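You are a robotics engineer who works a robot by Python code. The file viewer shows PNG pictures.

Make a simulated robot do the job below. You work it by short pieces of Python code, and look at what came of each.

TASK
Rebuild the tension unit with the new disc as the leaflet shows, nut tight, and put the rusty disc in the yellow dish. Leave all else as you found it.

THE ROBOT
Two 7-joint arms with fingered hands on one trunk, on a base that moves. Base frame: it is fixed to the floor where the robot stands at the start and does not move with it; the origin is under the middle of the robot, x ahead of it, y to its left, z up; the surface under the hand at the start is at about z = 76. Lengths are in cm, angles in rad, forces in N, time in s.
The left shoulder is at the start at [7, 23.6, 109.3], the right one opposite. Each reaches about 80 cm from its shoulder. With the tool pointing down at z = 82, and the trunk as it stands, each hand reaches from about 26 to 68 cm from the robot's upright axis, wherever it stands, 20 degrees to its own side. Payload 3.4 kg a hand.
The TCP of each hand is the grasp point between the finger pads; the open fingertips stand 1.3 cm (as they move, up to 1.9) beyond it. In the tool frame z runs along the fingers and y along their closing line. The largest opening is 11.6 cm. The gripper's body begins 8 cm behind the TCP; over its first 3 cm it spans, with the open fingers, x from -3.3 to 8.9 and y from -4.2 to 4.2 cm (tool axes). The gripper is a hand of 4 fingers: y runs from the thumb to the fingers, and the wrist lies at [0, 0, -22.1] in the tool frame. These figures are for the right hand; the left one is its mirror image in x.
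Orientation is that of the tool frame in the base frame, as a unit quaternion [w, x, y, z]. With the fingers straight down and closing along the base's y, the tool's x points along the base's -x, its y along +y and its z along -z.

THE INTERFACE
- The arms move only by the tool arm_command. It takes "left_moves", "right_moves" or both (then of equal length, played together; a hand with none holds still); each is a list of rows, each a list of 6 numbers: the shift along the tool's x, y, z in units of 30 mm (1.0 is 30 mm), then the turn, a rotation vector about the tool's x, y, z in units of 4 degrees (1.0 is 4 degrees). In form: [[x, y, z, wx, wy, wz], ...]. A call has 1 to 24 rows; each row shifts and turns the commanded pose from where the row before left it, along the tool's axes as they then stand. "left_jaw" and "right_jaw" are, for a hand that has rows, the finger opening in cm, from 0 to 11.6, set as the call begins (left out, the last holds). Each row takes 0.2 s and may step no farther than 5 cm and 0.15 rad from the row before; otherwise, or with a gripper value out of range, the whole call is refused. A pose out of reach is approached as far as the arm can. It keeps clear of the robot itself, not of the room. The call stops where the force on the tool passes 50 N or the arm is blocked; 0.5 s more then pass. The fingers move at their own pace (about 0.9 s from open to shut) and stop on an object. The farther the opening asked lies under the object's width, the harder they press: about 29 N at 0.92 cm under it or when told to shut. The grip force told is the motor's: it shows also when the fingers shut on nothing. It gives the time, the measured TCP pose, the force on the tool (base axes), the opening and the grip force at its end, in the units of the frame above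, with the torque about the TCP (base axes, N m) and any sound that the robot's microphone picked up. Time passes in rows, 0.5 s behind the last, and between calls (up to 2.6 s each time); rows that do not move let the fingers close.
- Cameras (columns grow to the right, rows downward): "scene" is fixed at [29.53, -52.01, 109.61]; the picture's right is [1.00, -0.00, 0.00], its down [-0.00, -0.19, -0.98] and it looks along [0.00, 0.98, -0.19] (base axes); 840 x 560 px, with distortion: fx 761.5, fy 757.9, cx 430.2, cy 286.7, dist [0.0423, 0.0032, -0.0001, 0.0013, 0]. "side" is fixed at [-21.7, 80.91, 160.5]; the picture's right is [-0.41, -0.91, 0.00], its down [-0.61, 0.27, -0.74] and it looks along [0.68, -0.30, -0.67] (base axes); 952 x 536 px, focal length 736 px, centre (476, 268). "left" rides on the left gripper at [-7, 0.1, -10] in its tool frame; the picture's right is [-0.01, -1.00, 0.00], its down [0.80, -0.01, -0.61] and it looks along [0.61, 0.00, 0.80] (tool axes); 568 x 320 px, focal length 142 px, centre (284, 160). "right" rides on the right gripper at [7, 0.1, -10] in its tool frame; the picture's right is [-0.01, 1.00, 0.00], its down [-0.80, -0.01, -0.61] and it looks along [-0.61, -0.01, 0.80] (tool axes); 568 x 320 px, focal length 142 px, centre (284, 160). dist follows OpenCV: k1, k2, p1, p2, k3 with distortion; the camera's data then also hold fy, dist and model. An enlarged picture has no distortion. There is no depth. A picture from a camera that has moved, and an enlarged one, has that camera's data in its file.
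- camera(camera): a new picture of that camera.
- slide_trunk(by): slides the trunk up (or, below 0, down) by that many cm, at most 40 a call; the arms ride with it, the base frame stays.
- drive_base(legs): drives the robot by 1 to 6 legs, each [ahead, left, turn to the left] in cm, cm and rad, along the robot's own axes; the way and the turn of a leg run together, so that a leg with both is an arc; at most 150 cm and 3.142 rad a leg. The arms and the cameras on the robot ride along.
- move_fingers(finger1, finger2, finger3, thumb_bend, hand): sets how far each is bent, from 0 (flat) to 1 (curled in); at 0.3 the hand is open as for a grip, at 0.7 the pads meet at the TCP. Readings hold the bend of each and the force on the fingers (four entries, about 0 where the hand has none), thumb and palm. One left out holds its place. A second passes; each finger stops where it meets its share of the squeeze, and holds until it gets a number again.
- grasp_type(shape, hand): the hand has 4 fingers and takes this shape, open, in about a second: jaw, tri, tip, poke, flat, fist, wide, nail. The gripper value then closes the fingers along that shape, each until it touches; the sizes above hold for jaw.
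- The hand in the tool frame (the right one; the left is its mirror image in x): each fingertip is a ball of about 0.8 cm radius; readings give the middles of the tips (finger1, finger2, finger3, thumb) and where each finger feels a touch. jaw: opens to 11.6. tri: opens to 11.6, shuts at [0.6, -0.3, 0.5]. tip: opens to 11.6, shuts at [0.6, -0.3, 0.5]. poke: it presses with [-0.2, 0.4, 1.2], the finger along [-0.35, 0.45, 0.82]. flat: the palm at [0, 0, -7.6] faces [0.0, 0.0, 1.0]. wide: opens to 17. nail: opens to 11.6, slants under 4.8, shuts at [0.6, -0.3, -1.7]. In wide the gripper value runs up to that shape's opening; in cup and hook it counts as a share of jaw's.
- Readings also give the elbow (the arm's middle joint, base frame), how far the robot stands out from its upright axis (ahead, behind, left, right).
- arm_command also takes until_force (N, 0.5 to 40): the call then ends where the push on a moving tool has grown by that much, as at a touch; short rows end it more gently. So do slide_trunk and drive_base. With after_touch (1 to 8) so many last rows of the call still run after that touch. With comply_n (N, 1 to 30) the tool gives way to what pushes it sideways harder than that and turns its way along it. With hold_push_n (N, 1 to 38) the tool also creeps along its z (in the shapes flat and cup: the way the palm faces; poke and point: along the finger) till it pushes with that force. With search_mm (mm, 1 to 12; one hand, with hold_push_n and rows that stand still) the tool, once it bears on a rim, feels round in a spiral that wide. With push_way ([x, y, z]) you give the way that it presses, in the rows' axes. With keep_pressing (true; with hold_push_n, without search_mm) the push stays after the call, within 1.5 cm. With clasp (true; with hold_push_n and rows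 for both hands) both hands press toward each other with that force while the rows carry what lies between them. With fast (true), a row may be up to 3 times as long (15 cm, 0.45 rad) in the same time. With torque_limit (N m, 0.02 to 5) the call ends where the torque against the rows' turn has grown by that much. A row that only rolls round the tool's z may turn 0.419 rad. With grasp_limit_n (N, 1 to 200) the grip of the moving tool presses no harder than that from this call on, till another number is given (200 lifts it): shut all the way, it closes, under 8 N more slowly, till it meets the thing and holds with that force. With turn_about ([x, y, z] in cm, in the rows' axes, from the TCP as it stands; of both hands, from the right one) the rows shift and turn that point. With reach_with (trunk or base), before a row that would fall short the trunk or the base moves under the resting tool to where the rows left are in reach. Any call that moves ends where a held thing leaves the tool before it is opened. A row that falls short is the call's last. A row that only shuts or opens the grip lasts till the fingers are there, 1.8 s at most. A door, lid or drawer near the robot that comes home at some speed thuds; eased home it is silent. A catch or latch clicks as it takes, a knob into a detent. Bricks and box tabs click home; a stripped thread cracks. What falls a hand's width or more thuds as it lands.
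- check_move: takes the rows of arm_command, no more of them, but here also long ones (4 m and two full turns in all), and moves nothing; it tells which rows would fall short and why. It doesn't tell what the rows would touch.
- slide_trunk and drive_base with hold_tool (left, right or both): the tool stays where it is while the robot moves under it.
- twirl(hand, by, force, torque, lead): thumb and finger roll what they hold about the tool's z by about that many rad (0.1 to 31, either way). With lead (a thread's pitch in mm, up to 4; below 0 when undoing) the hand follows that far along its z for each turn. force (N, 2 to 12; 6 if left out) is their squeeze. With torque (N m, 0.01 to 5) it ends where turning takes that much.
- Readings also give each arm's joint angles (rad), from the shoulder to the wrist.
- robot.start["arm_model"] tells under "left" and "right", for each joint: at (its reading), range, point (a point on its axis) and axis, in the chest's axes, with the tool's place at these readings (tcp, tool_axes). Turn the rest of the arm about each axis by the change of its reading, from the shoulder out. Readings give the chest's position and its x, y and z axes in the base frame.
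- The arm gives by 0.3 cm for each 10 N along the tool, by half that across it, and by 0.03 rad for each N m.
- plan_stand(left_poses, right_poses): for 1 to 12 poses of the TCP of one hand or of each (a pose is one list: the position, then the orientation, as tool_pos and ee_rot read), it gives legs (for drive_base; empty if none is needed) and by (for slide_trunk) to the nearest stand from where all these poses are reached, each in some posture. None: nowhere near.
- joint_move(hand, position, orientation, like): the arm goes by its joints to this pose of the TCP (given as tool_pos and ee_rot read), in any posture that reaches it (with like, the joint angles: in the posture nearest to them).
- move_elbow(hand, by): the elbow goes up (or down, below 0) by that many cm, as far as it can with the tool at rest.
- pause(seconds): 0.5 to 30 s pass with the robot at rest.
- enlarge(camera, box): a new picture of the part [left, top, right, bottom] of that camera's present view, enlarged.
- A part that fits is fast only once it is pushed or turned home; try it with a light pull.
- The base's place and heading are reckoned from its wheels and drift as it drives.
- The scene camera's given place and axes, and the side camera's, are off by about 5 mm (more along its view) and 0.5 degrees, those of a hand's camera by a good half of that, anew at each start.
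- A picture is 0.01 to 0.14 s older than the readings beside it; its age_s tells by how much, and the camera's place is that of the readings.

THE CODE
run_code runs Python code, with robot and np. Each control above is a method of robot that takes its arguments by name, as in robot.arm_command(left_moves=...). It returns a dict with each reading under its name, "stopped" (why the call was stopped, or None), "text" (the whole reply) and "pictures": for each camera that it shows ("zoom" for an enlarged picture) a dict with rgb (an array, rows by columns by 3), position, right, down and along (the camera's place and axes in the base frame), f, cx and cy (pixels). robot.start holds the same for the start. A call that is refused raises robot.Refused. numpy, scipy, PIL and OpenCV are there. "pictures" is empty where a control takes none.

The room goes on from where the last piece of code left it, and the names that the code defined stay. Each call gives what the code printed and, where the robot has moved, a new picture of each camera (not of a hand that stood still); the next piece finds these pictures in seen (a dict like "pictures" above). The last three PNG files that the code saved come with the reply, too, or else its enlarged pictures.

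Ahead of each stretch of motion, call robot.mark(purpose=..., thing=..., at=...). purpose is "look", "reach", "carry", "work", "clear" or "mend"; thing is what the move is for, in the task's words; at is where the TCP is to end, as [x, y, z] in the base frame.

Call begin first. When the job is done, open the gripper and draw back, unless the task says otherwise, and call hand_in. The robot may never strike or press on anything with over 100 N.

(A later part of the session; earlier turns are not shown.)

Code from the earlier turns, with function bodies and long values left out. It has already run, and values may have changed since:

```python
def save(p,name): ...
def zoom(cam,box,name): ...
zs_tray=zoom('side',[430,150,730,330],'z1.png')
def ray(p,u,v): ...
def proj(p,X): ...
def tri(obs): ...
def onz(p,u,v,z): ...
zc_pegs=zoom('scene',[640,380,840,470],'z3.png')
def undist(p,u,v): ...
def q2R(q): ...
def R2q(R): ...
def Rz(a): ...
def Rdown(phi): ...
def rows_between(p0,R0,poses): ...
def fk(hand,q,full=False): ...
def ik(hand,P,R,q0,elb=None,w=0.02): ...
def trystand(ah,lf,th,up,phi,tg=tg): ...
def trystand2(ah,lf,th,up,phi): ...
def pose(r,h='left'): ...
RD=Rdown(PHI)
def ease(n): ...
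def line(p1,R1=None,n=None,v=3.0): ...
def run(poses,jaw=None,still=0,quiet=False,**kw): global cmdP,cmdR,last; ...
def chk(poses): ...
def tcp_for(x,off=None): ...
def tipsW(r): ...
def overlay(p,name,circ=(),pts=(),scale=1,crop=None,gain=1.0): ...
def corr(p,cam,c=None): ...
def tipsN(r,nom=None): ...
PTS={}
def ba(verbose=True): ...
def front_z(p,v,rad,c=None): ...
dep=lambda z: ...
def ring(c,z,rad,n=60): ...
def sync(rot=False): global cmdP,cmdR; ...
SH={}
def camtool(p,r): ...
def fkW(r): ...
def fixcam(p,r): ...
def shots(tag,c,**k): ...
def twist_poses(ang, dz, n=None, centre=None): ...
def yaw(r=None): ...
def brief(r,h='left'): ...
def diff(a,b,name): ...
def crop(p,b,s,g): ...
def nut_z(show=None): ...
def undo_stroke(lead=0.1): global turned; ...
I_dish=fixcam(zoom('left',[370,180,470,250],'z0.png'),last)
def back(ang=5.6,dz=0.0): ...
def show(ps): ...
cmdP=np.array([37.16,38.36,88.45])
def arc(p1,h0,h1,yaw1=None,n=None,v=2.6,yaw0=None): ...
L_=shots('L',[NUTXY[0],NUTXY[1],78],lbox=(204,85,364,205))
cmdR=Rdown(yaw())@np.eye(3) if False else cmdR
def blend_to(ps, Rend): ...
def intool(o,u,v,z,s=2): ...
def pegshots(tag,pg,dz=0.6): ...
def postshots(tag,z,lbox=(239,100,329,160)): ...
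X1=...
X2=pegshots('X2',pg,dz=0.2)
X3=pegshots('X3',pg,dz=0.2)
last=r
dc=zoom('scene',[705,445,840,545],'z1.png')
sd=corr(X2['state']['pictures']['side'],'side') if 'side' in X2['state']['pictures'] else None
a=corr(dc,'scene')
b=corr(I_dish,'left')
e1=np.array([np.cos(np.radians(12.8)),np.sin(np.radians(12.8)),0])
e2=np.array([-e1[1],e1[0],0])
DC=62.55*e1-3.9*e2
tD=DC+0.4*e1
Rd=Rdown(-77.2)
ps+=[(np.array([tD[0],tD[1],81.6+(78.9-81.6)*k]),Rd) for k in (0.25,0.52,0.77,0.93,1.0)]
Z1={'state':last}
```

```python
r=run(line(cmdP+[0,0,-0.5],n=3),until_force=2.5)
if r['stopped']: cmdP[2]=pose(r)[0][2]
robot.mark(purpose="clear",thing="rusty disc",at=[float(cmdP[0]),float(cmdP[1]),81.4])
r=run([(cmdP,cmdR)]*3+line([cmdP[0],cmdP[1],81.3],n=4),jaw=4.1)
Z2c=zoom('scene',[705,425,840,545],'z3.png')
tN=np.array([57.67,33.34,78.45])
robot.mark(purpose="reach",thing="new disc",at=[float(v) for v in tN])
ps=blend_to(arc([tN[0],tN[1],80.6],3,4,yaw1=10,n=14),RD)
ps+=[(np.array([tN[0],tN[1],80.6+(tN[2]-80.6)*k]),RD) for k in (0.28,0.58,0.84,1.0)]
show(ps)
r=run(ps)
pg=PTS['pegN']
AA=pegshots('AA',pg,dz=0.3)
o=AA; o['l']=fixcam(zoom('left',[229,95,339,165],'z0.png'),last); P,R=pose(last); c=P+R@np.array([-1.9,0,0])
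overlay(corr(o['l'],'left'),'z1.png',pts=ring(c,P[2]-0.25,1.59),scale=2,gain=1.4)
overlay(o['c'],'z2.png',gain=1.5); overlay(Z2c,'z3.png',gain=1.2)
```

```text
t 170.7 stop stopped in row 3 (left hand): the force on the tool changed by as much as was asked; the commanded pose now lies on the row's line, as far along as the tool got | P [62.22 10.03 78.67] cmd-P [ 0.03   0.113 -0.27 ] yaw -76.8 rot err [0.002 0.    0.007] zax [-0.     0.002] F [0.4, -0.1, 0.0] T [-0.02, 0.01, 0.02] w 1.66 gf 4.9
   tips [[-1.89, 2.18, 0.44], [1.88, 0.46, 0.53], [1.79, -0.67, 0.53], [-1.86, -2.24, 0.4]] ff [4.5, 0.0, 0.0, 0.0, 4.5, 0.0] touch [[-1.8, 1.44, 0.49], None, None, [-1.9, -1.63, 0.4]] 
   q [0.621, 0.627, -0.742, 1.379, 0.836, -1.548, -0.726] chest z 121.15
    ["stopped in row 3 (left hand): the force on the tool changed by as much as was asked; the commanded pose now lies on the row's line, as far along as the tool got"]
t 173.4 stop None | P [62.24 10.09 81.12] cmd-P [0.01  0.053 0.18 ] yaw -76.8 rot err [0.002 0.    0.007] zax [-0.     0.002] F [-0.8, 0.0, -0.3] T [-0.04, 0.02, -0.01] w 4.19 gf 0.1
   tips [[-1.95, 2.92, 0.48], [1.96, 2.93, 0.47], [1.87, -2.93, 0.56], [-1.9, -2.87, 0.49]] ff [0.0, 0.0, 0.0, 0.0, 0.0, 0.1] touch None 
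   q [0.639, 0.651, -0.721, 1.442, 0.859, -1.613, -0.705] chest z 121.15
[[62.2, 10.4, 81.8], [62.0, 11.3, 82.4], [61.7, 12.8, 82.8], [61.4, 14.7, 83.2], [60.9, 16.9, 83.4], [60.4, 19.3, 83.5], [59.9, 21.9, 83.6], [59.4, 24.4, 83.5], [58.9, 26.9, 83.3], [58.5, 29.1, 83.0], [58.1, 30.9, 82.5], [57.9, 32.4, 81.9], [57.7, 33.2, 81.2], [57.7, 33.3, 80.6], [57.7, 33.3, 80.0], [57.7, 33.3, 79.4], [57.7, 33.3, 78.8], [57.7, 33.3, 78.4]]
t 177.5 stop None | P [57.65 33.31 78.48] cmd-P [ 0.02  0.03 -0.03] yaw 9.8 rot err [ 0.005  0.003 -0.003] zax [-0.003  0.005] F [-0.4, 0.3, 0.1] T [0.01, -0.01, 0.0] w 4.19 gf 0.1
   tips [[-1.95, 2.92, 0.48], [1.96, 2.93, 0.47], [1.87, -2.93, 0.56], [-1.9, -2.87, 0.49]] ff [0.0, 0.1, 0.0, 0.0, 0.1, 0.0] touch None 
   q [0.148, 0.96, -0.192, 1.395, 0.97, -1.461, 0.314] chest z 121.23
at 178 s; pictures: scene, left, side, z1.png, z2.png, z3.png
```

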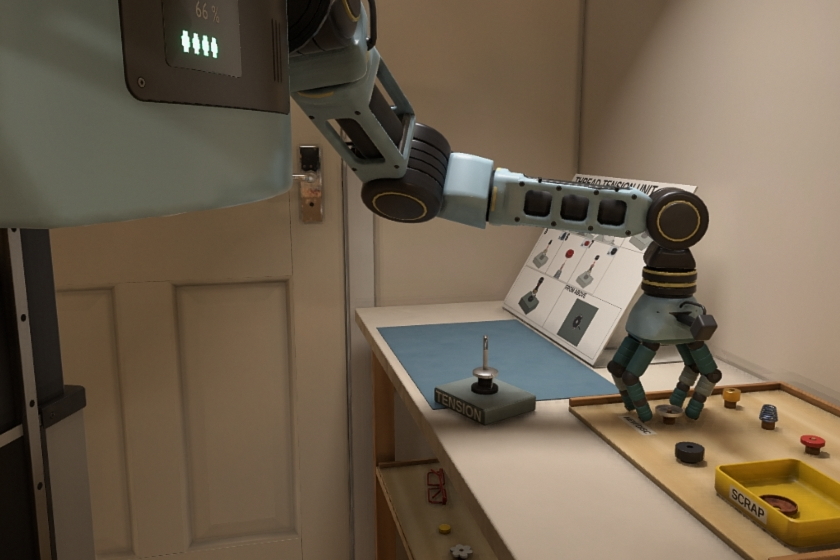

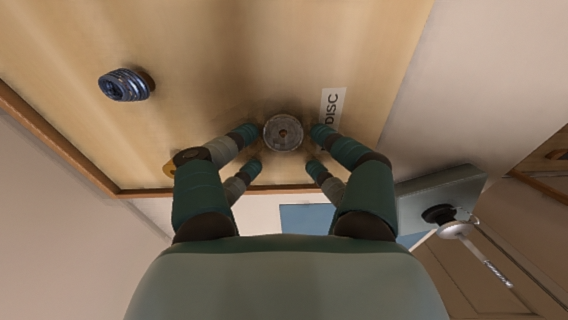

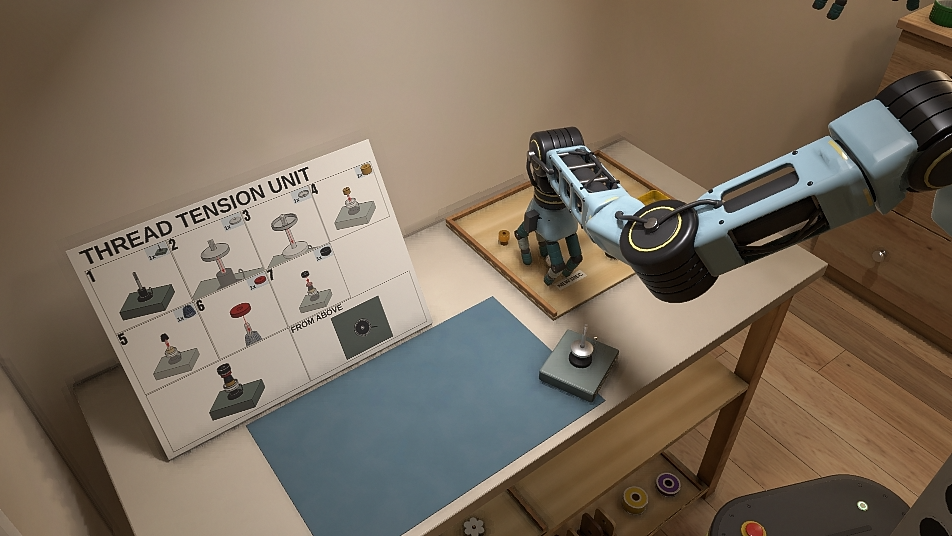

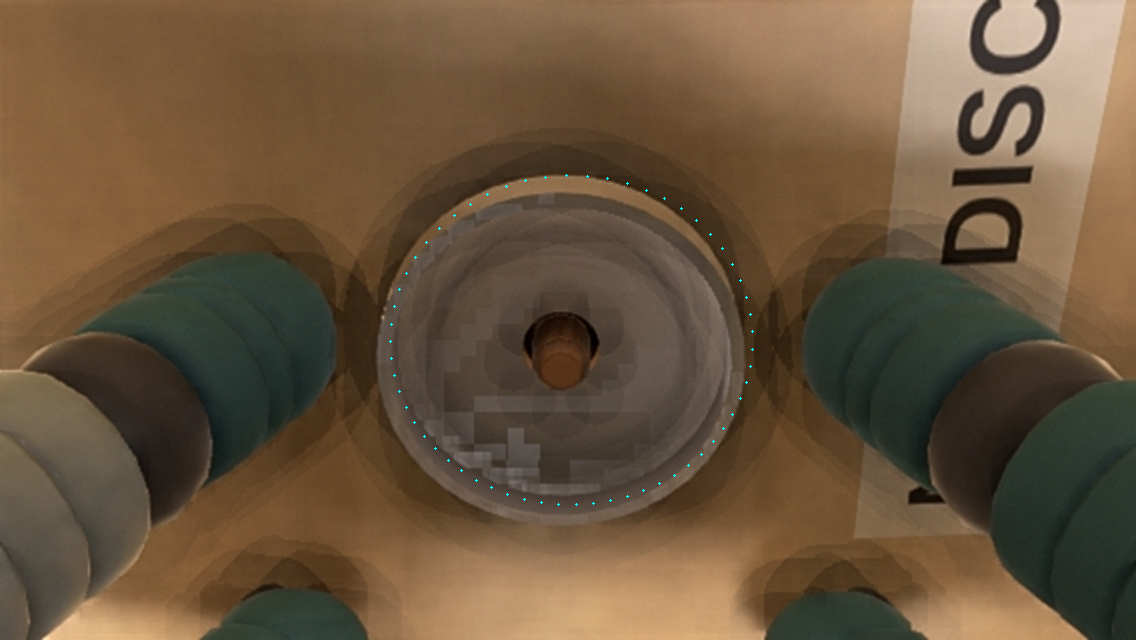

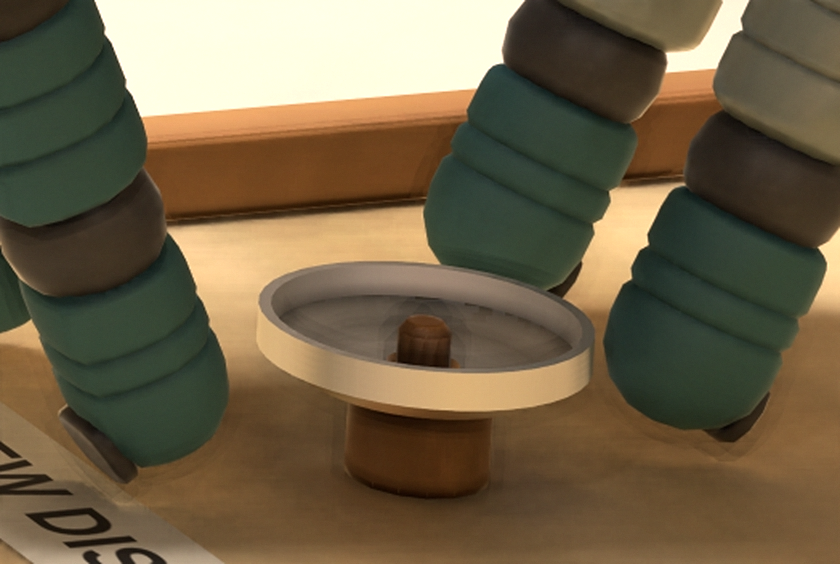

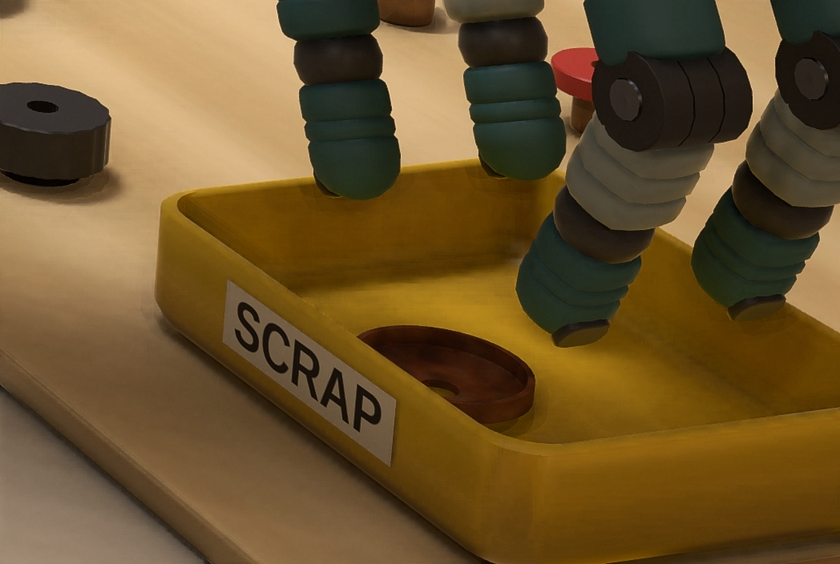

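```python
r=run(line(cmdP+cmdR@np.array([0.07,0.06,-0.17]),n=2),jaw=0,still=5,grasp_limit_n=5)
AB=pegshots('AB',pg,dz=0.3)
o=AB; o['l']=fixcam(zoom('left',[229,95,339,165],'z0.png'),last); P,R=pose(last); c=P+R@np.array([-1.9,0,0])
overlay(corr(o['l'],'left'),'z1.png',pts=ring(c,P[2]-0.25,1.59),scale=2,gain=1.4)
overlay(o['c'],'z2.png',gain=1.5)
```

```text
t 180.0 stop None | P [57.7  33.48 78.45] cmd-P [ 0.017 -0.061  0.17 ] yaw 9.8 rot err [ 0.005  0.003 -0.003] zax [-0.003  0.005] F [-0.19, 0.26, 0.3] T [0.03, -0.01, -0.02] w 1.87 gf 0.6
   tips [[-1.89, 2.49, 0.54], [1.95, 0.85, 0.45], [1.91, -0.52, 0.53], [-1.84, -2.34, 0.42]] ff [0.1, 0.0, 0.0, 0.0, 0.3, 0.0] touch None 
   q [0.15, 0.962, -0.192, 1.393, 0.972, -1.463, 0.311] chest z 121.23
at 180 s; pictures: scene, left, side, z0.png, z1.png, z2.png
```

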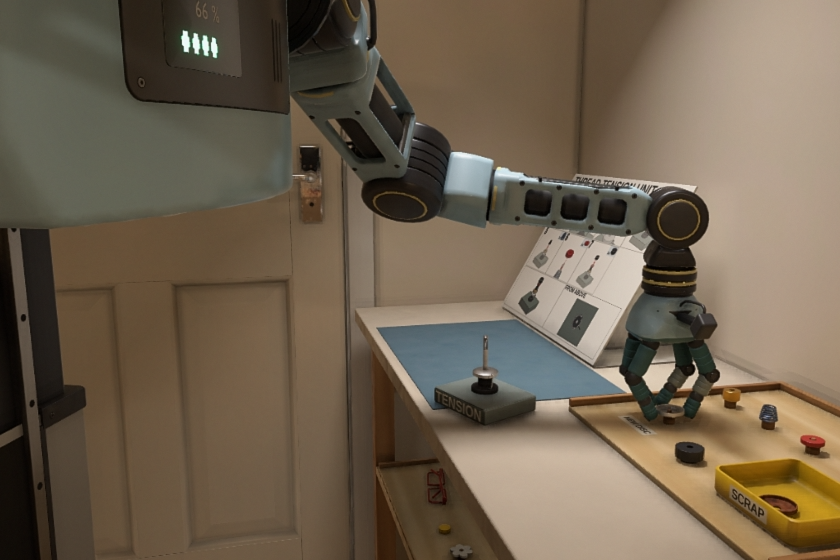

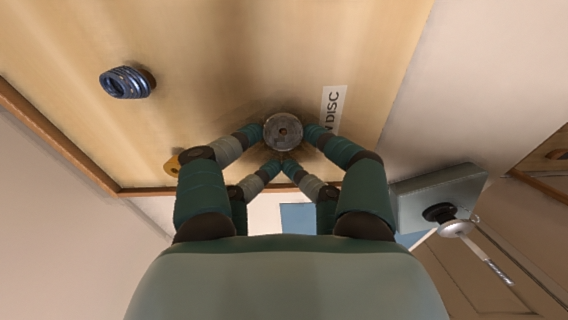

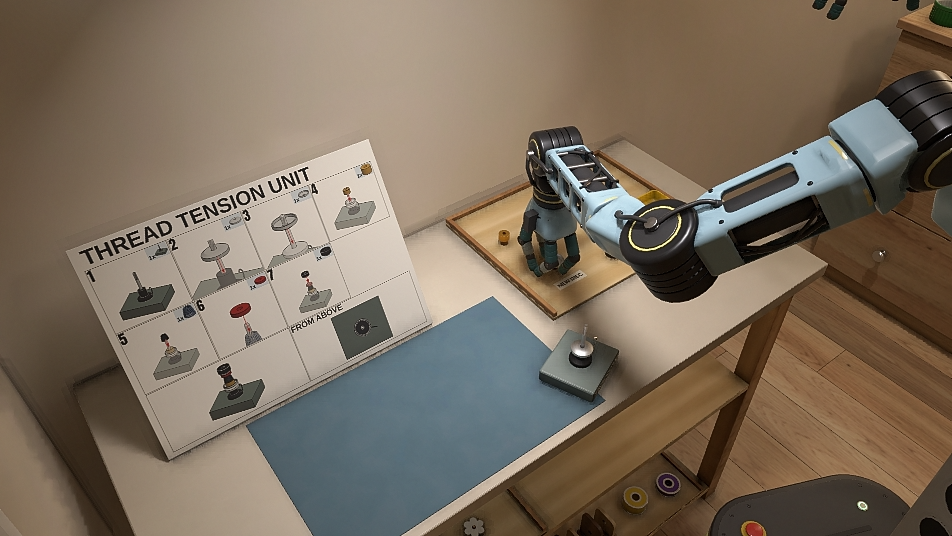

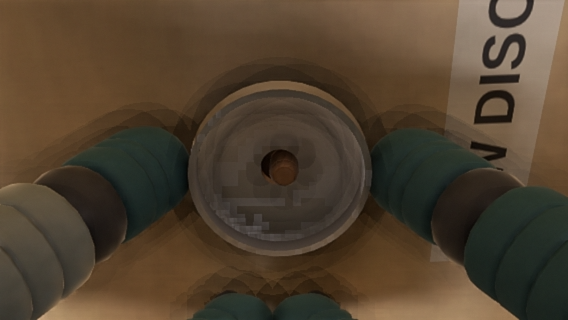

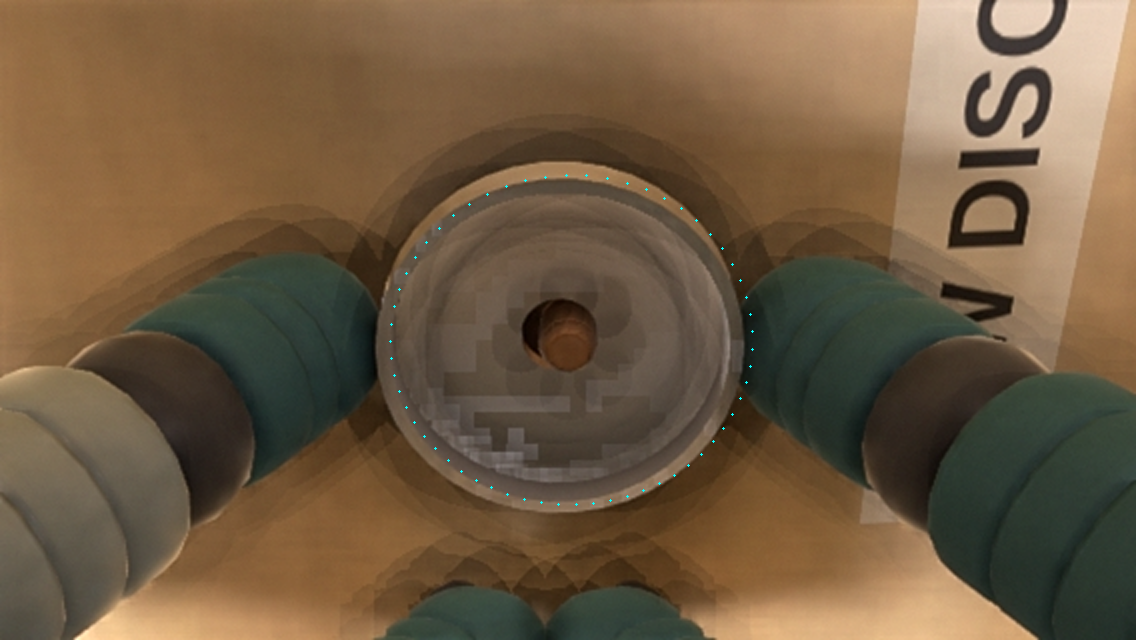

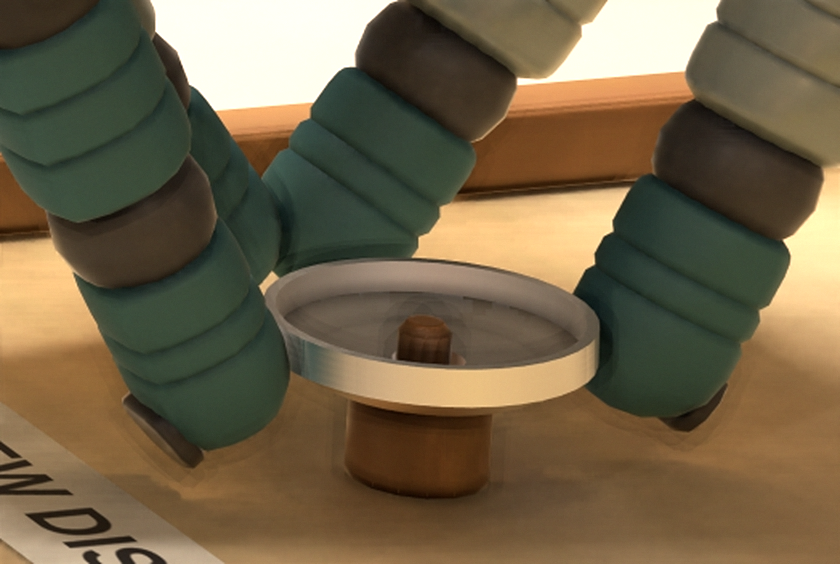

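```python
r=run([(cmdP,cmdR)]+line(cmdP+[0,0,0.17],n=2),jaw=3.8)
AC=pegshots('AC',pg,dz=0.3); overlay(AC['c'],'z3.png',gain=1.5)
r=run([],jaw=0,still=9,grasp_limit_n=5)
AD=pegshots('AD',pg,dz=0.3)
o=AD; o['l']=fixcam(zoom('left',[229,95,339,165],'z0.png'),last); P,R=pose(last); c=P+R@np.array([-1.9,0,0])
overlay(corr(o['l'],'left'),'z1.png',pts=ring(c,P[2]-0.25,1.59),scale=2,gain=1.4)
overlay(o['c'],'z2.png',gain=1.5); overlay(AC['c'],'z3.png',gain=1.5)
```

```text
t 181.5 stop None | P [57.79 33.45 78.81] cmd-P [-0.073 -0.031 -0.02 ] yaw 9.8 rot err [ 0.006  0.001 -0.003] zax [-0.     0.006] F [0.2, -0.4, 0.0] T [0.02, 0.0, -0.02] w 3.73 gf 0.0
   tips [[-1.88, 2.7, 0.5], [1.87, 2.74, 0.49], [1.9, -2.7, 0.37], [-1.89, -2.67, 0.57]] ff [0.1, 0.1, 0.0, 0.0, 0.1, 0.0] touch None 
   q [0.15, 0.963, -0.188, 1.398, 0.974, -1.466, 0.314] chest z 121.23
t 183.8 stop None | P [57.77 33.45 78.8 ] cmd-P [-0.053 -0.031 -0.01 ] yaw 9.8 rot err [ 0.005  0.003 -0.003] zax [-0.003  0.005] F [-0.07, -0.09, 0.2] T [0.03, 0.0, -0.01] w 1.63 gf 4.9
   tips [[-1.93, 2.3, 0.53], [1.87, 0.58, 0.4], [1.88, -0.58, 0.4], [-1.93, -2.0, 0.49]] ff [5.4, 0.0, 0.1, 0.1, 5.8, 0.0] touch [[-1.83, 1.66, 0.44], None, None, [-1.88, -1.43, 0.41]] 
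   q [0.15, 0.963, -0.19, 1.398, 0.974, -1.466, 0.314] chest z 121.23
at 184 s; pictures: scene, side, z1.png, z2.png, z3.png
```

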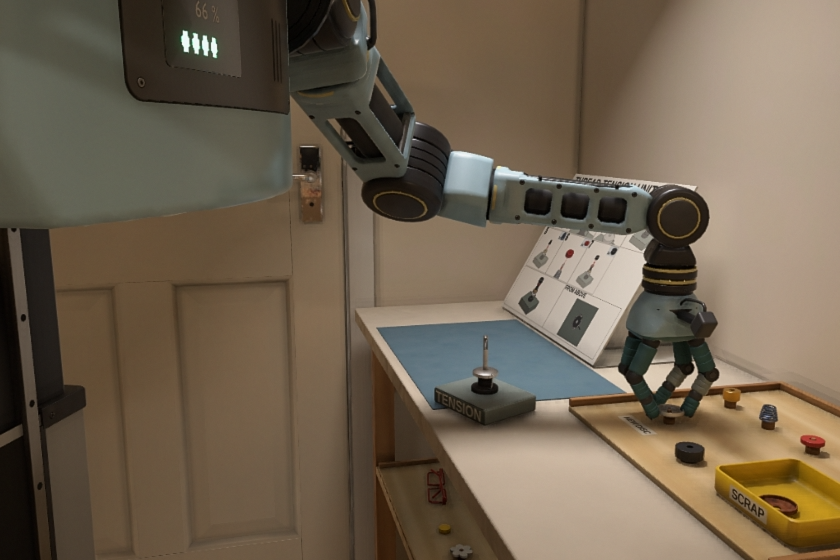

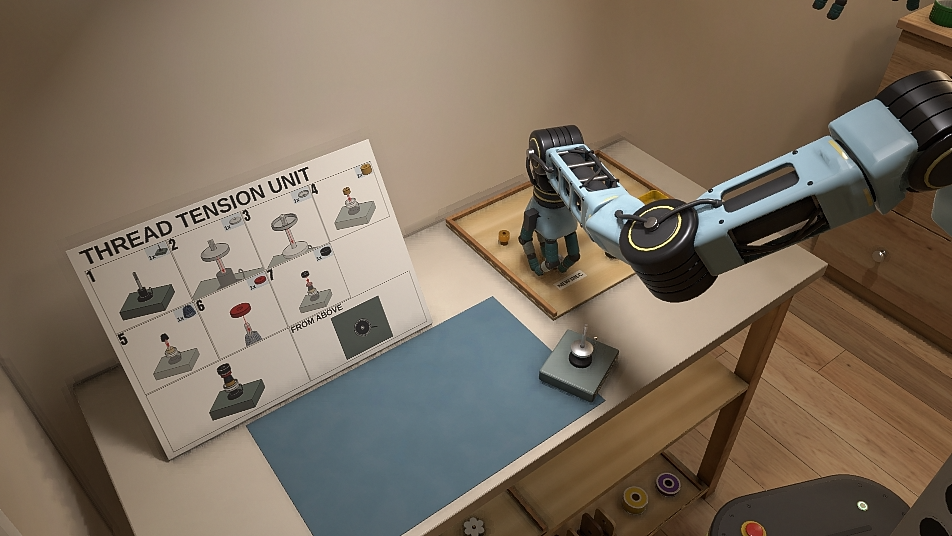

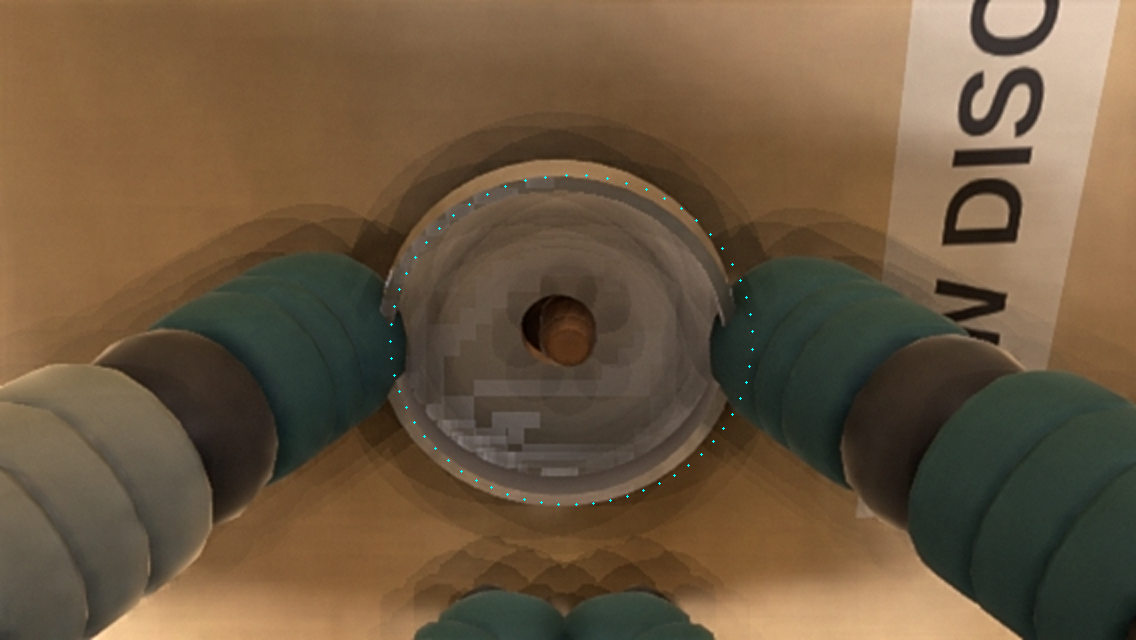

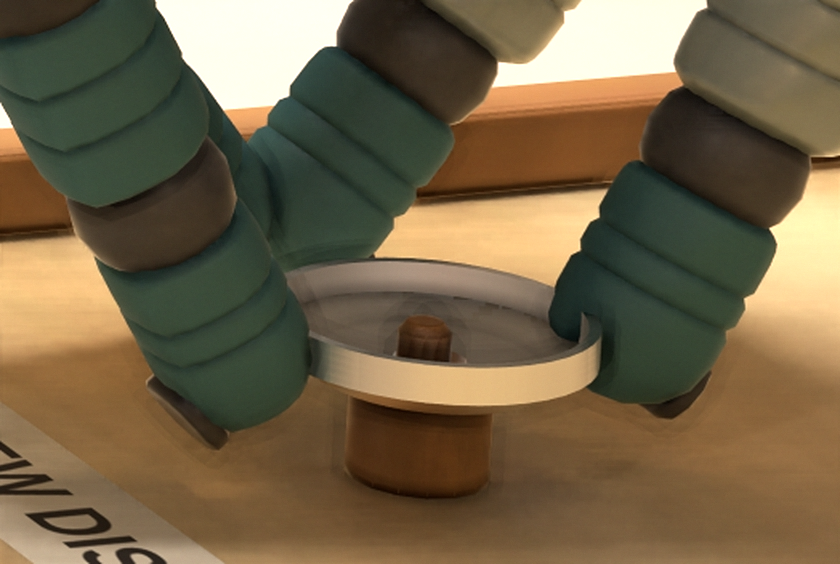

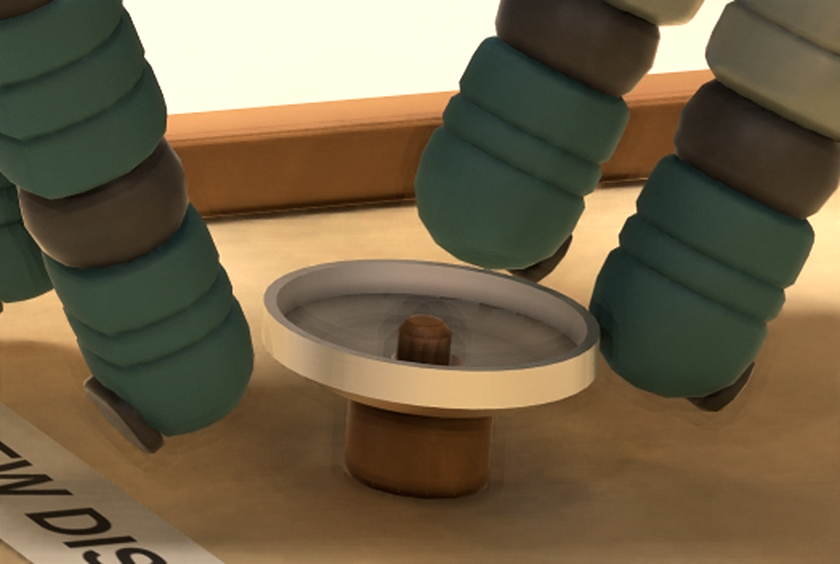

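```python
robot.mark(purpose="carry",thing="new disc, onto the post",at=[36.83,40.22,82.05])
r=run(line(cmdP+[0,0,1.6],n=4),until_force=4)
if r['stopped'] is None:
    ps=blend_to(arc([36.83,40.22,86.8],8,5),RD); show(ps)
    r=run(ps)
    AE=postshots('AE',85.6,lbox=(239,100,329,160))
```

```text
t 185.0 stop None | P [57.73 33.32 80.36] cmd-P [-0.013  0.099  0.03 ] yaw 9.8 rot err [ 0.006  0.001 -0.003] zax [-0.     0.006] F [-0.2, 0.1, -0.5] T [-0.01, 0.01, 0.02] w 1.64 gf 4.3
   tips [[-1.93, 2.3, 0.53], [1.87, 0.58, 0.4], [1.88, -0.58, 0.4], [-1.93, -2.0, 0.49]] ff [5.7, 0.0, 0.1, 0.0, 5.6, 0.1] touch [[-1.75, 1.67, 0.56], None, None, [-1.91, -1.53, 0.49]] 
   q [0.14, 0.99, -0.166, 1.44, 0.995, -1.497, 0.33] chest z 121.23
[[57.6, 33.4, 81.3], [57.0, 33.7, 82.9], [55.4, 34.2, 84.7], [53.0, 35.0, 86.4], [50.0, 35.9, 87.7], [46.8, 37.0, 88.6], [43.6, 38.0, 89.1], [40.7, 39.0, 89.1], [38.4, 39.7, 88.6], [37.1, 40.1, 87.7], [36.8, 40.2, 86.8]]
t 187.7 stop None | P [36.74 40.13 86.81] cmd-P [ 0.09  0.09 -0.01] yaw 10.1 rot err [ 0.002 -0.001  0.002] zax [0.001 0.002] F [0.4, 0.0, -0.9] T [0.04, 0.0, -0.01] w 1.64 gf 4.9
   tips [[-1.93, 2.3, 0.53], [1.87, 0.58, 0.4], [1.88, -0.58, 0.4], [-1.93, -2.0, 0.49]] ff [5.4, 0.1, 0.0, 0.1, 5.4, 0.1] touch [[-1.77, 1.7, 0.49], None, None, [-1.89, -1.53, 0.48]] 
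   q [-0.909, 0.634, 0.948, 2.096, 1.031, -1.674, 0.08] chest z 121.32
at 188 s; pictures: scene, left, side, z1.png, z0.png, z2.png
```

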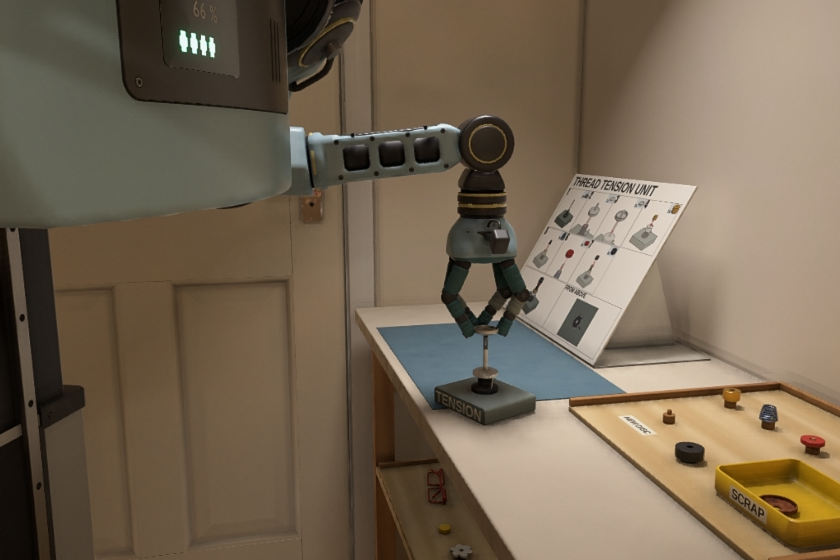

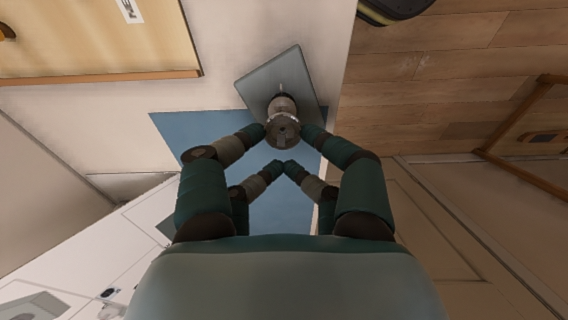

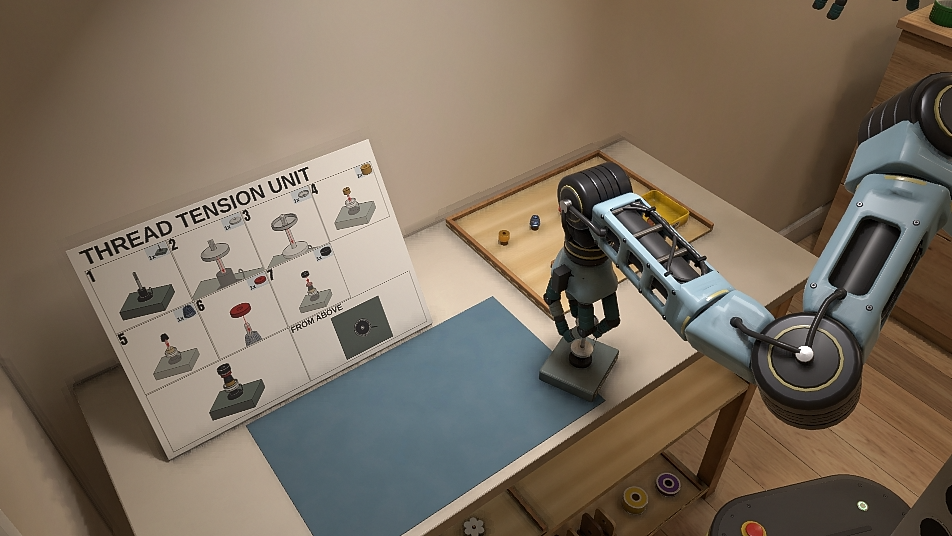

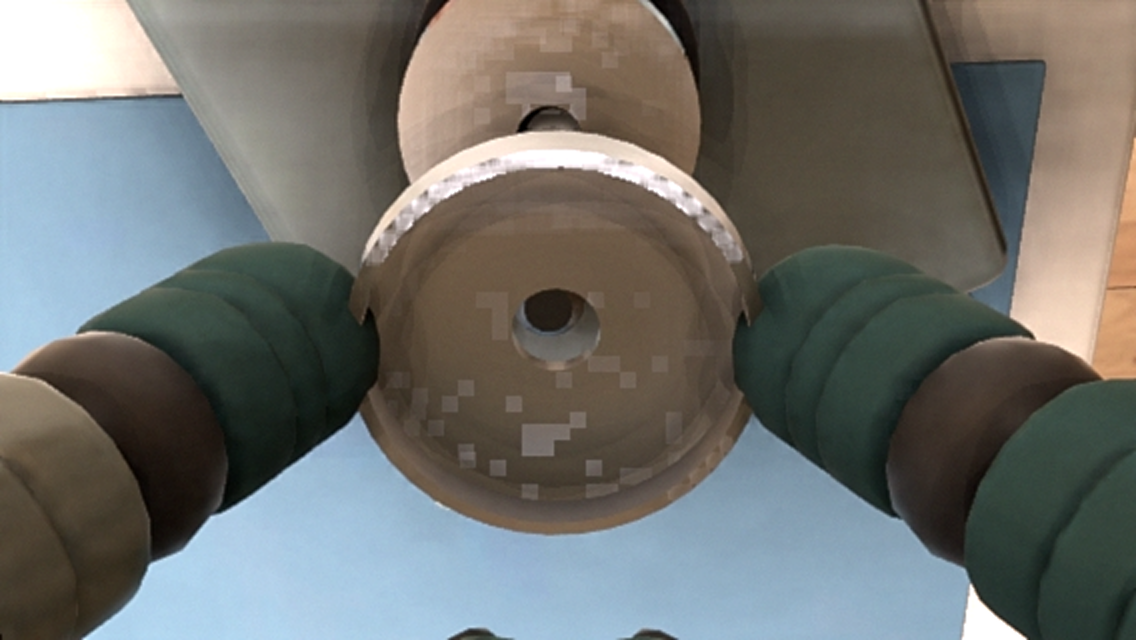

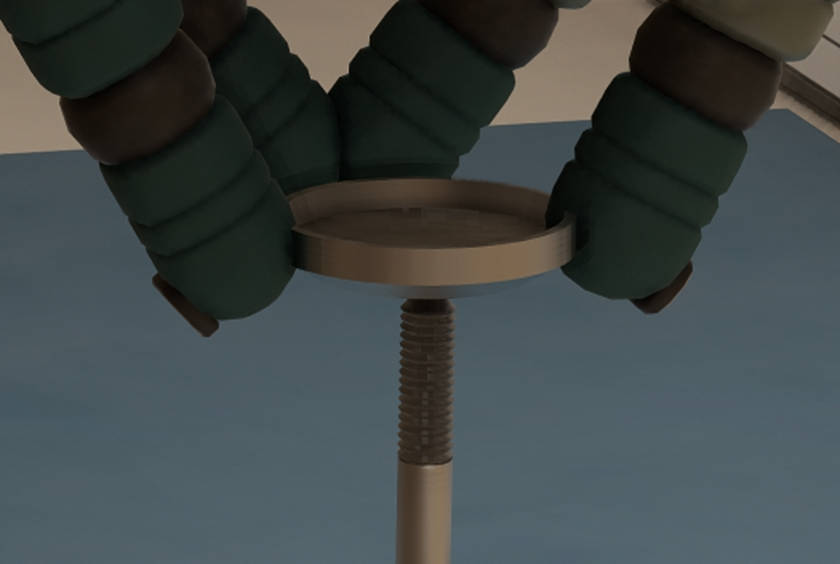

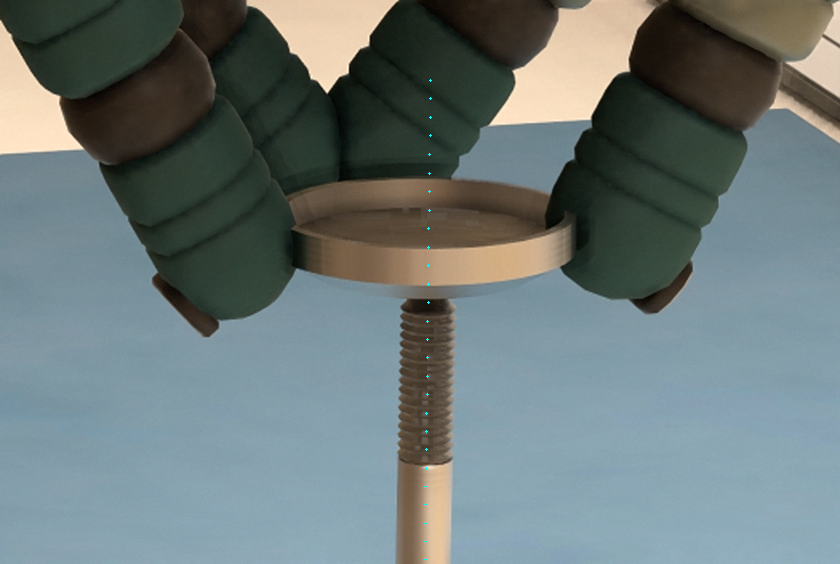

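```python
p1=cmdP+cmdR@np.array([0,0.06,0.1])
zs=[86.45,86.2,85.9,85.5,85.0,84.5,84.0,83.5,83.0,82.6,82.3,82.15,82.03]
r=run([(p1,cmdR)]+[(np.array([p1[0],p1[1],z]),cmdR) for z in zs],until_force=3.0)
if r['stopped']: cmdP[2]=pose(r)[0][2]
AF=postshots('AF',pose(r)[0][2],lbox=(229,95,339,165))
```

```text
t 190.9 stop None | P [36.78 40.19 82.07] cmd-P [ 0.109  0.04  -0.04 ] yaw 10.1 rot err [ 0.002 -0.001  0.002] zax [0.001 0.002] F [-0.2, 2.0, 1.4] T [0.03, 0.05, 0.02] w 1.68 gf 5.3
   tips [[-1.93, 2.3, 0.53], [1.87, 0.58, 0.4], [1.88, -0.58, 0.4], [-1.93, -2.0, 0.49]] ff [5.7, 0.0, 0.0, 0.1, 5.7, 0.1] touch [[-1.79, 1.72, 0.52], None, None, [-1.95, -1.45, 0.48]] 
   q [-0.852, 0.599, 0.82, 2.011, 0.932, -1.58, 0.042] chest z 121.27
at 193 s; pictures: scene, left, side, z1.png, z0.png, z2.png
```

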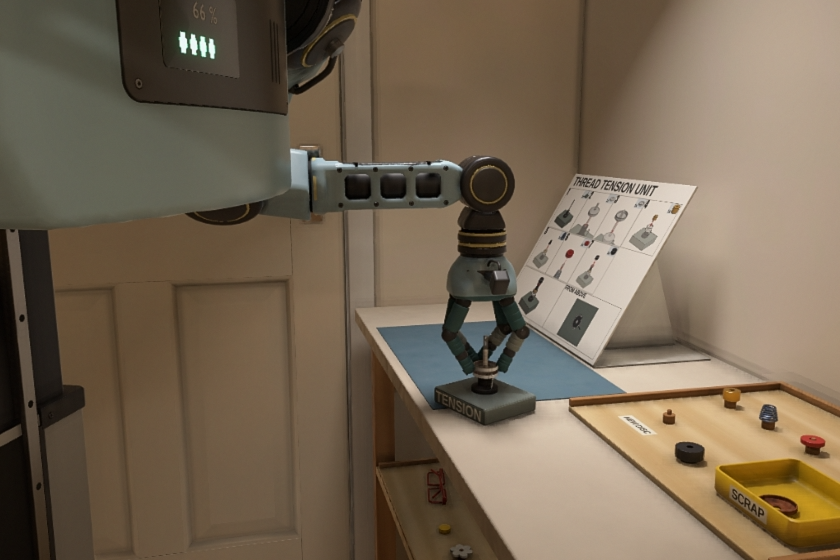

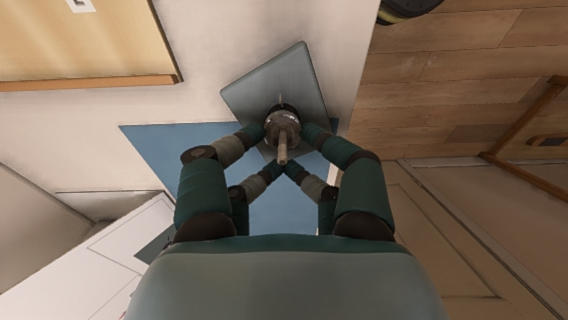

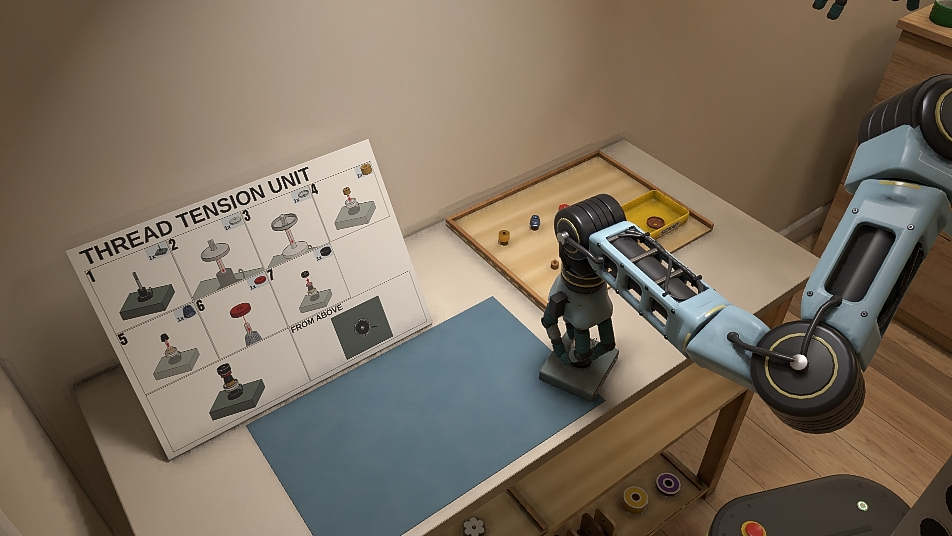

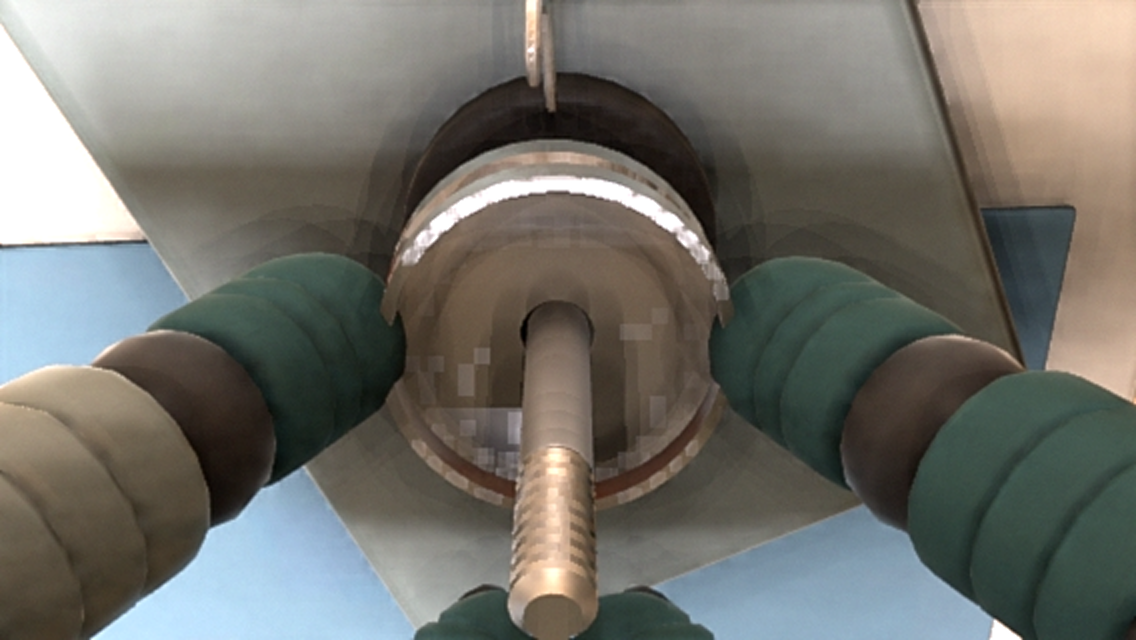

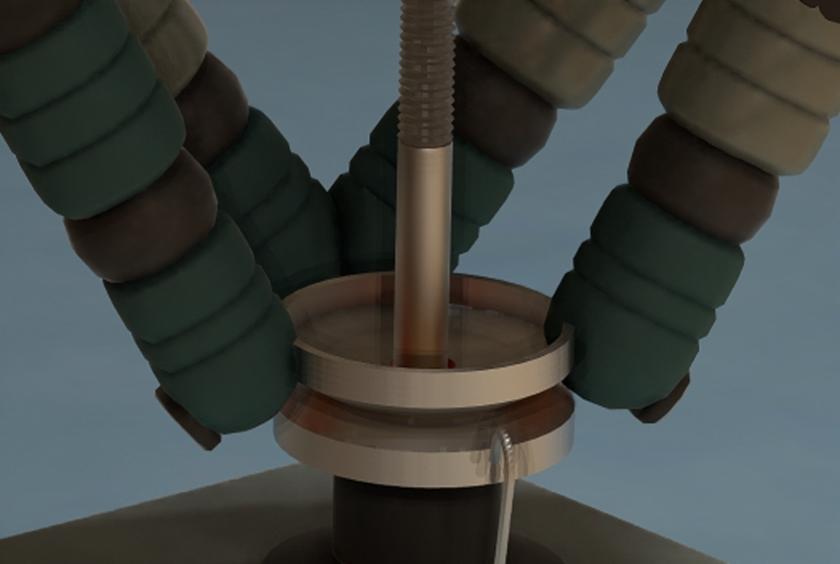

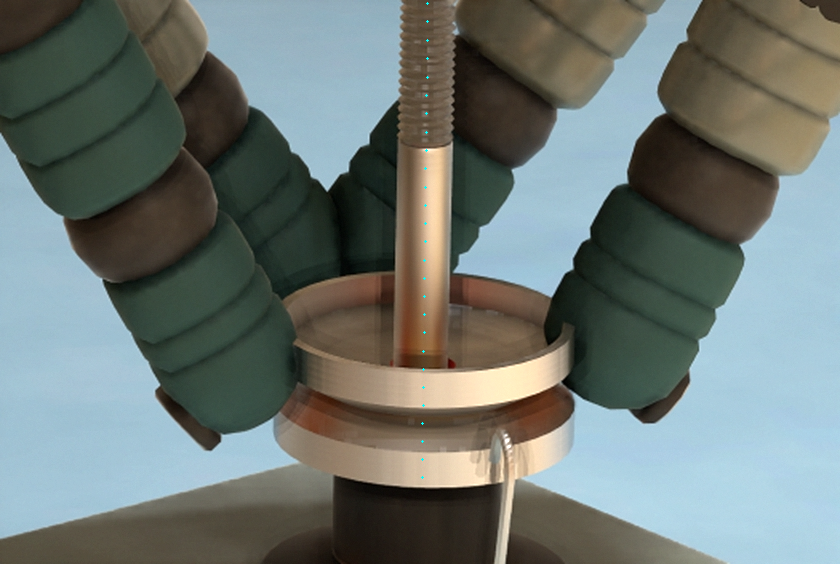

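```python
cl=corr(X1['l'],'left'); P,R=pose(X1['state'])
for z in (77.5,77.7): print(z,R.T@(onz(cl,568/2,601/2,z)-P))
c=corr(X3['c'],'scene'); print('spacer top',front_z(c,290,0.975,PTS['peg1'][:2]),'bottom',front_z(c,396,0.975,PTS['peg1'][:2]))
print('tray corner',tri([(corr(zc_pegs,'scene'),592,97),(corr(zs_tray,'side'),79,206)]))
o=X1; l=o['state']
overlay(X2['l'],'z1.png',scale=1)
```

```text
77.5 [ 1.954 -0.004  0.769]
77.7 [ 1.788 -0.003  0.57 ]
spacer top 78.81678649689641 bottom 77.66090174200862
tray corner (array([76.269, 44.001, 77.509]), array([0.03, 0.03]))
at 193 s; pictures: z1.png
```

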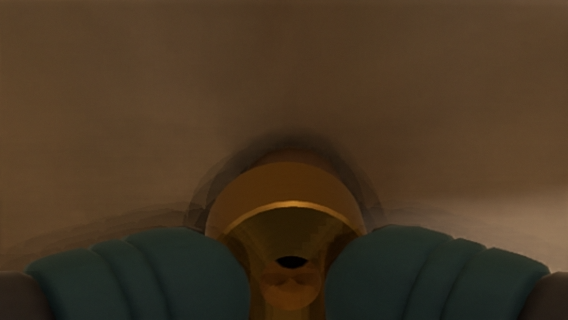

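```python
def leave_post_to(t,jaw_open,jaw_next,what,nxt,hover=2.4):
    robot.mark(purpose="clear",thing=what,at=[float(cmdP[0]),float(cmdP[1]),87.0])
    n=int(max(3,np.ceil((86.9-cmdP[2])/1.1)))
    r=run([(cmdP,cmdR)]*3+line([cmdP[0],cmdP[1],86.9],n=n),jaw=jaw_open)
    c=zoom('scene',[455,325,515,395],'z3.png'); SH['after '+what]=c
    robot.mark(purpose="reach",thing=nxt,at=[float(v) for v in t])
    ps=blend_to(arc([t[0],t[1],t[2]+hover],4,6),RD)
    ps+=[(np.array([t[0],t[1],t[2]+hover*(1-k)]),RD) for k in (0.26,0.54,0.78,0.94,1.0)]
    show(ps)
    return run(ps,jaw=jaw_next)
r=leave_post_to(np.array([66.76,38.42,79.05]),4.1,3.0,'new disc','brass spacer')
pg=PTS['peg1']
AG=pegshots('AG',pg,dz=0.3)
o=AG; o['l']=fixcam(zoom('left',[239,100,329,160],'z0.png'),last); P,R=pose(last); c=P+R@np.array([-1.9,0,0])
overlay(corr(o['l'],'left'),'z1.png',pts=ring(c,P[2]-0.12,0.975),scale=2,gain=1.5)
overlay(o['c'],'z2.png',gain=1.5); overlay(SH['after new disc'],'z3.png',gain=1.4)
```

```text
t 195.9 stop None | P [36.74 40.08 86.83] cmd-P [0.149 0.15  0.07 ] yaw 10.1 rot err [ 0.002 -0.001  0.002] zax [0.001 0.002] F [0.3, 0.3, -0.1] T [0.0, 0.01, -0.04] w 4.14 gf 0.1
   tips [[-1.94, 2.84, 0.49], [1.86, 2.78, 0.4], [1.91, -2.75, 0.42], [-1.84, -2.88, 0.48]] ff [0.1, 0.1, 0.1, 0.0, 0.0, 0.0] touch None 
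   q [-0.867, 0.613, 0.944, 2.1, 1.004, -1.709, 0.063] chest z 121.27
[[37.3, 40.2, 87.6], [38.8, 40.1, 88.2], [41.1, 40.0, 88.5], [43.9, 39.8, 88.6], [47.2, 39.6, 88.5], [50.7, 39.4, 88.1], [54.3, 39.2, 87.5], [57.8, 39.0, 86.7], [60.9, 38.8, 85.8], [63.6, 38.6, 84.7], [65.5, 38.5, 83.5], [66.6, 38.4, 82.3], [66.8, 38.4, 81.4], [66.8, 38.4, 80.8], [66.8, 38.4, 80.2], [66.8, 38.4, 79.6], [66.8, 38.4, 79.2], [66.8, 38.4, 79.0]]
t 200.1 stop None | P [66.72 38.51 79.11] cmd-P [ 0.04 -0.09 -0.06] yaw 10.1 rot err [0.003 0.    0.002] zax [-0.     0.003] F [-0.7, 1.2, 3.7] T [0.07, 0.1, -0.04] w 3.08 gf 0.1
   tips [[-1.9, 2.3, 0.45], [1.85, 2.31, 0.36], [1.84, -2.3, 0.36], [-1.76, -2.23, 0.52]] ff [0.0, 0.0, 3.7, 0.1, 0.0, 0.0] touch [None, None, [2.18, -2.49, 1.31], None] 
   q [0.848, 0.726, -0.41, 0.501, 0.794, -1.379, -0.11] chest z 121.19
at 200 s; pictures: scene, left, side, z1.png, z2.png, z3.png
```

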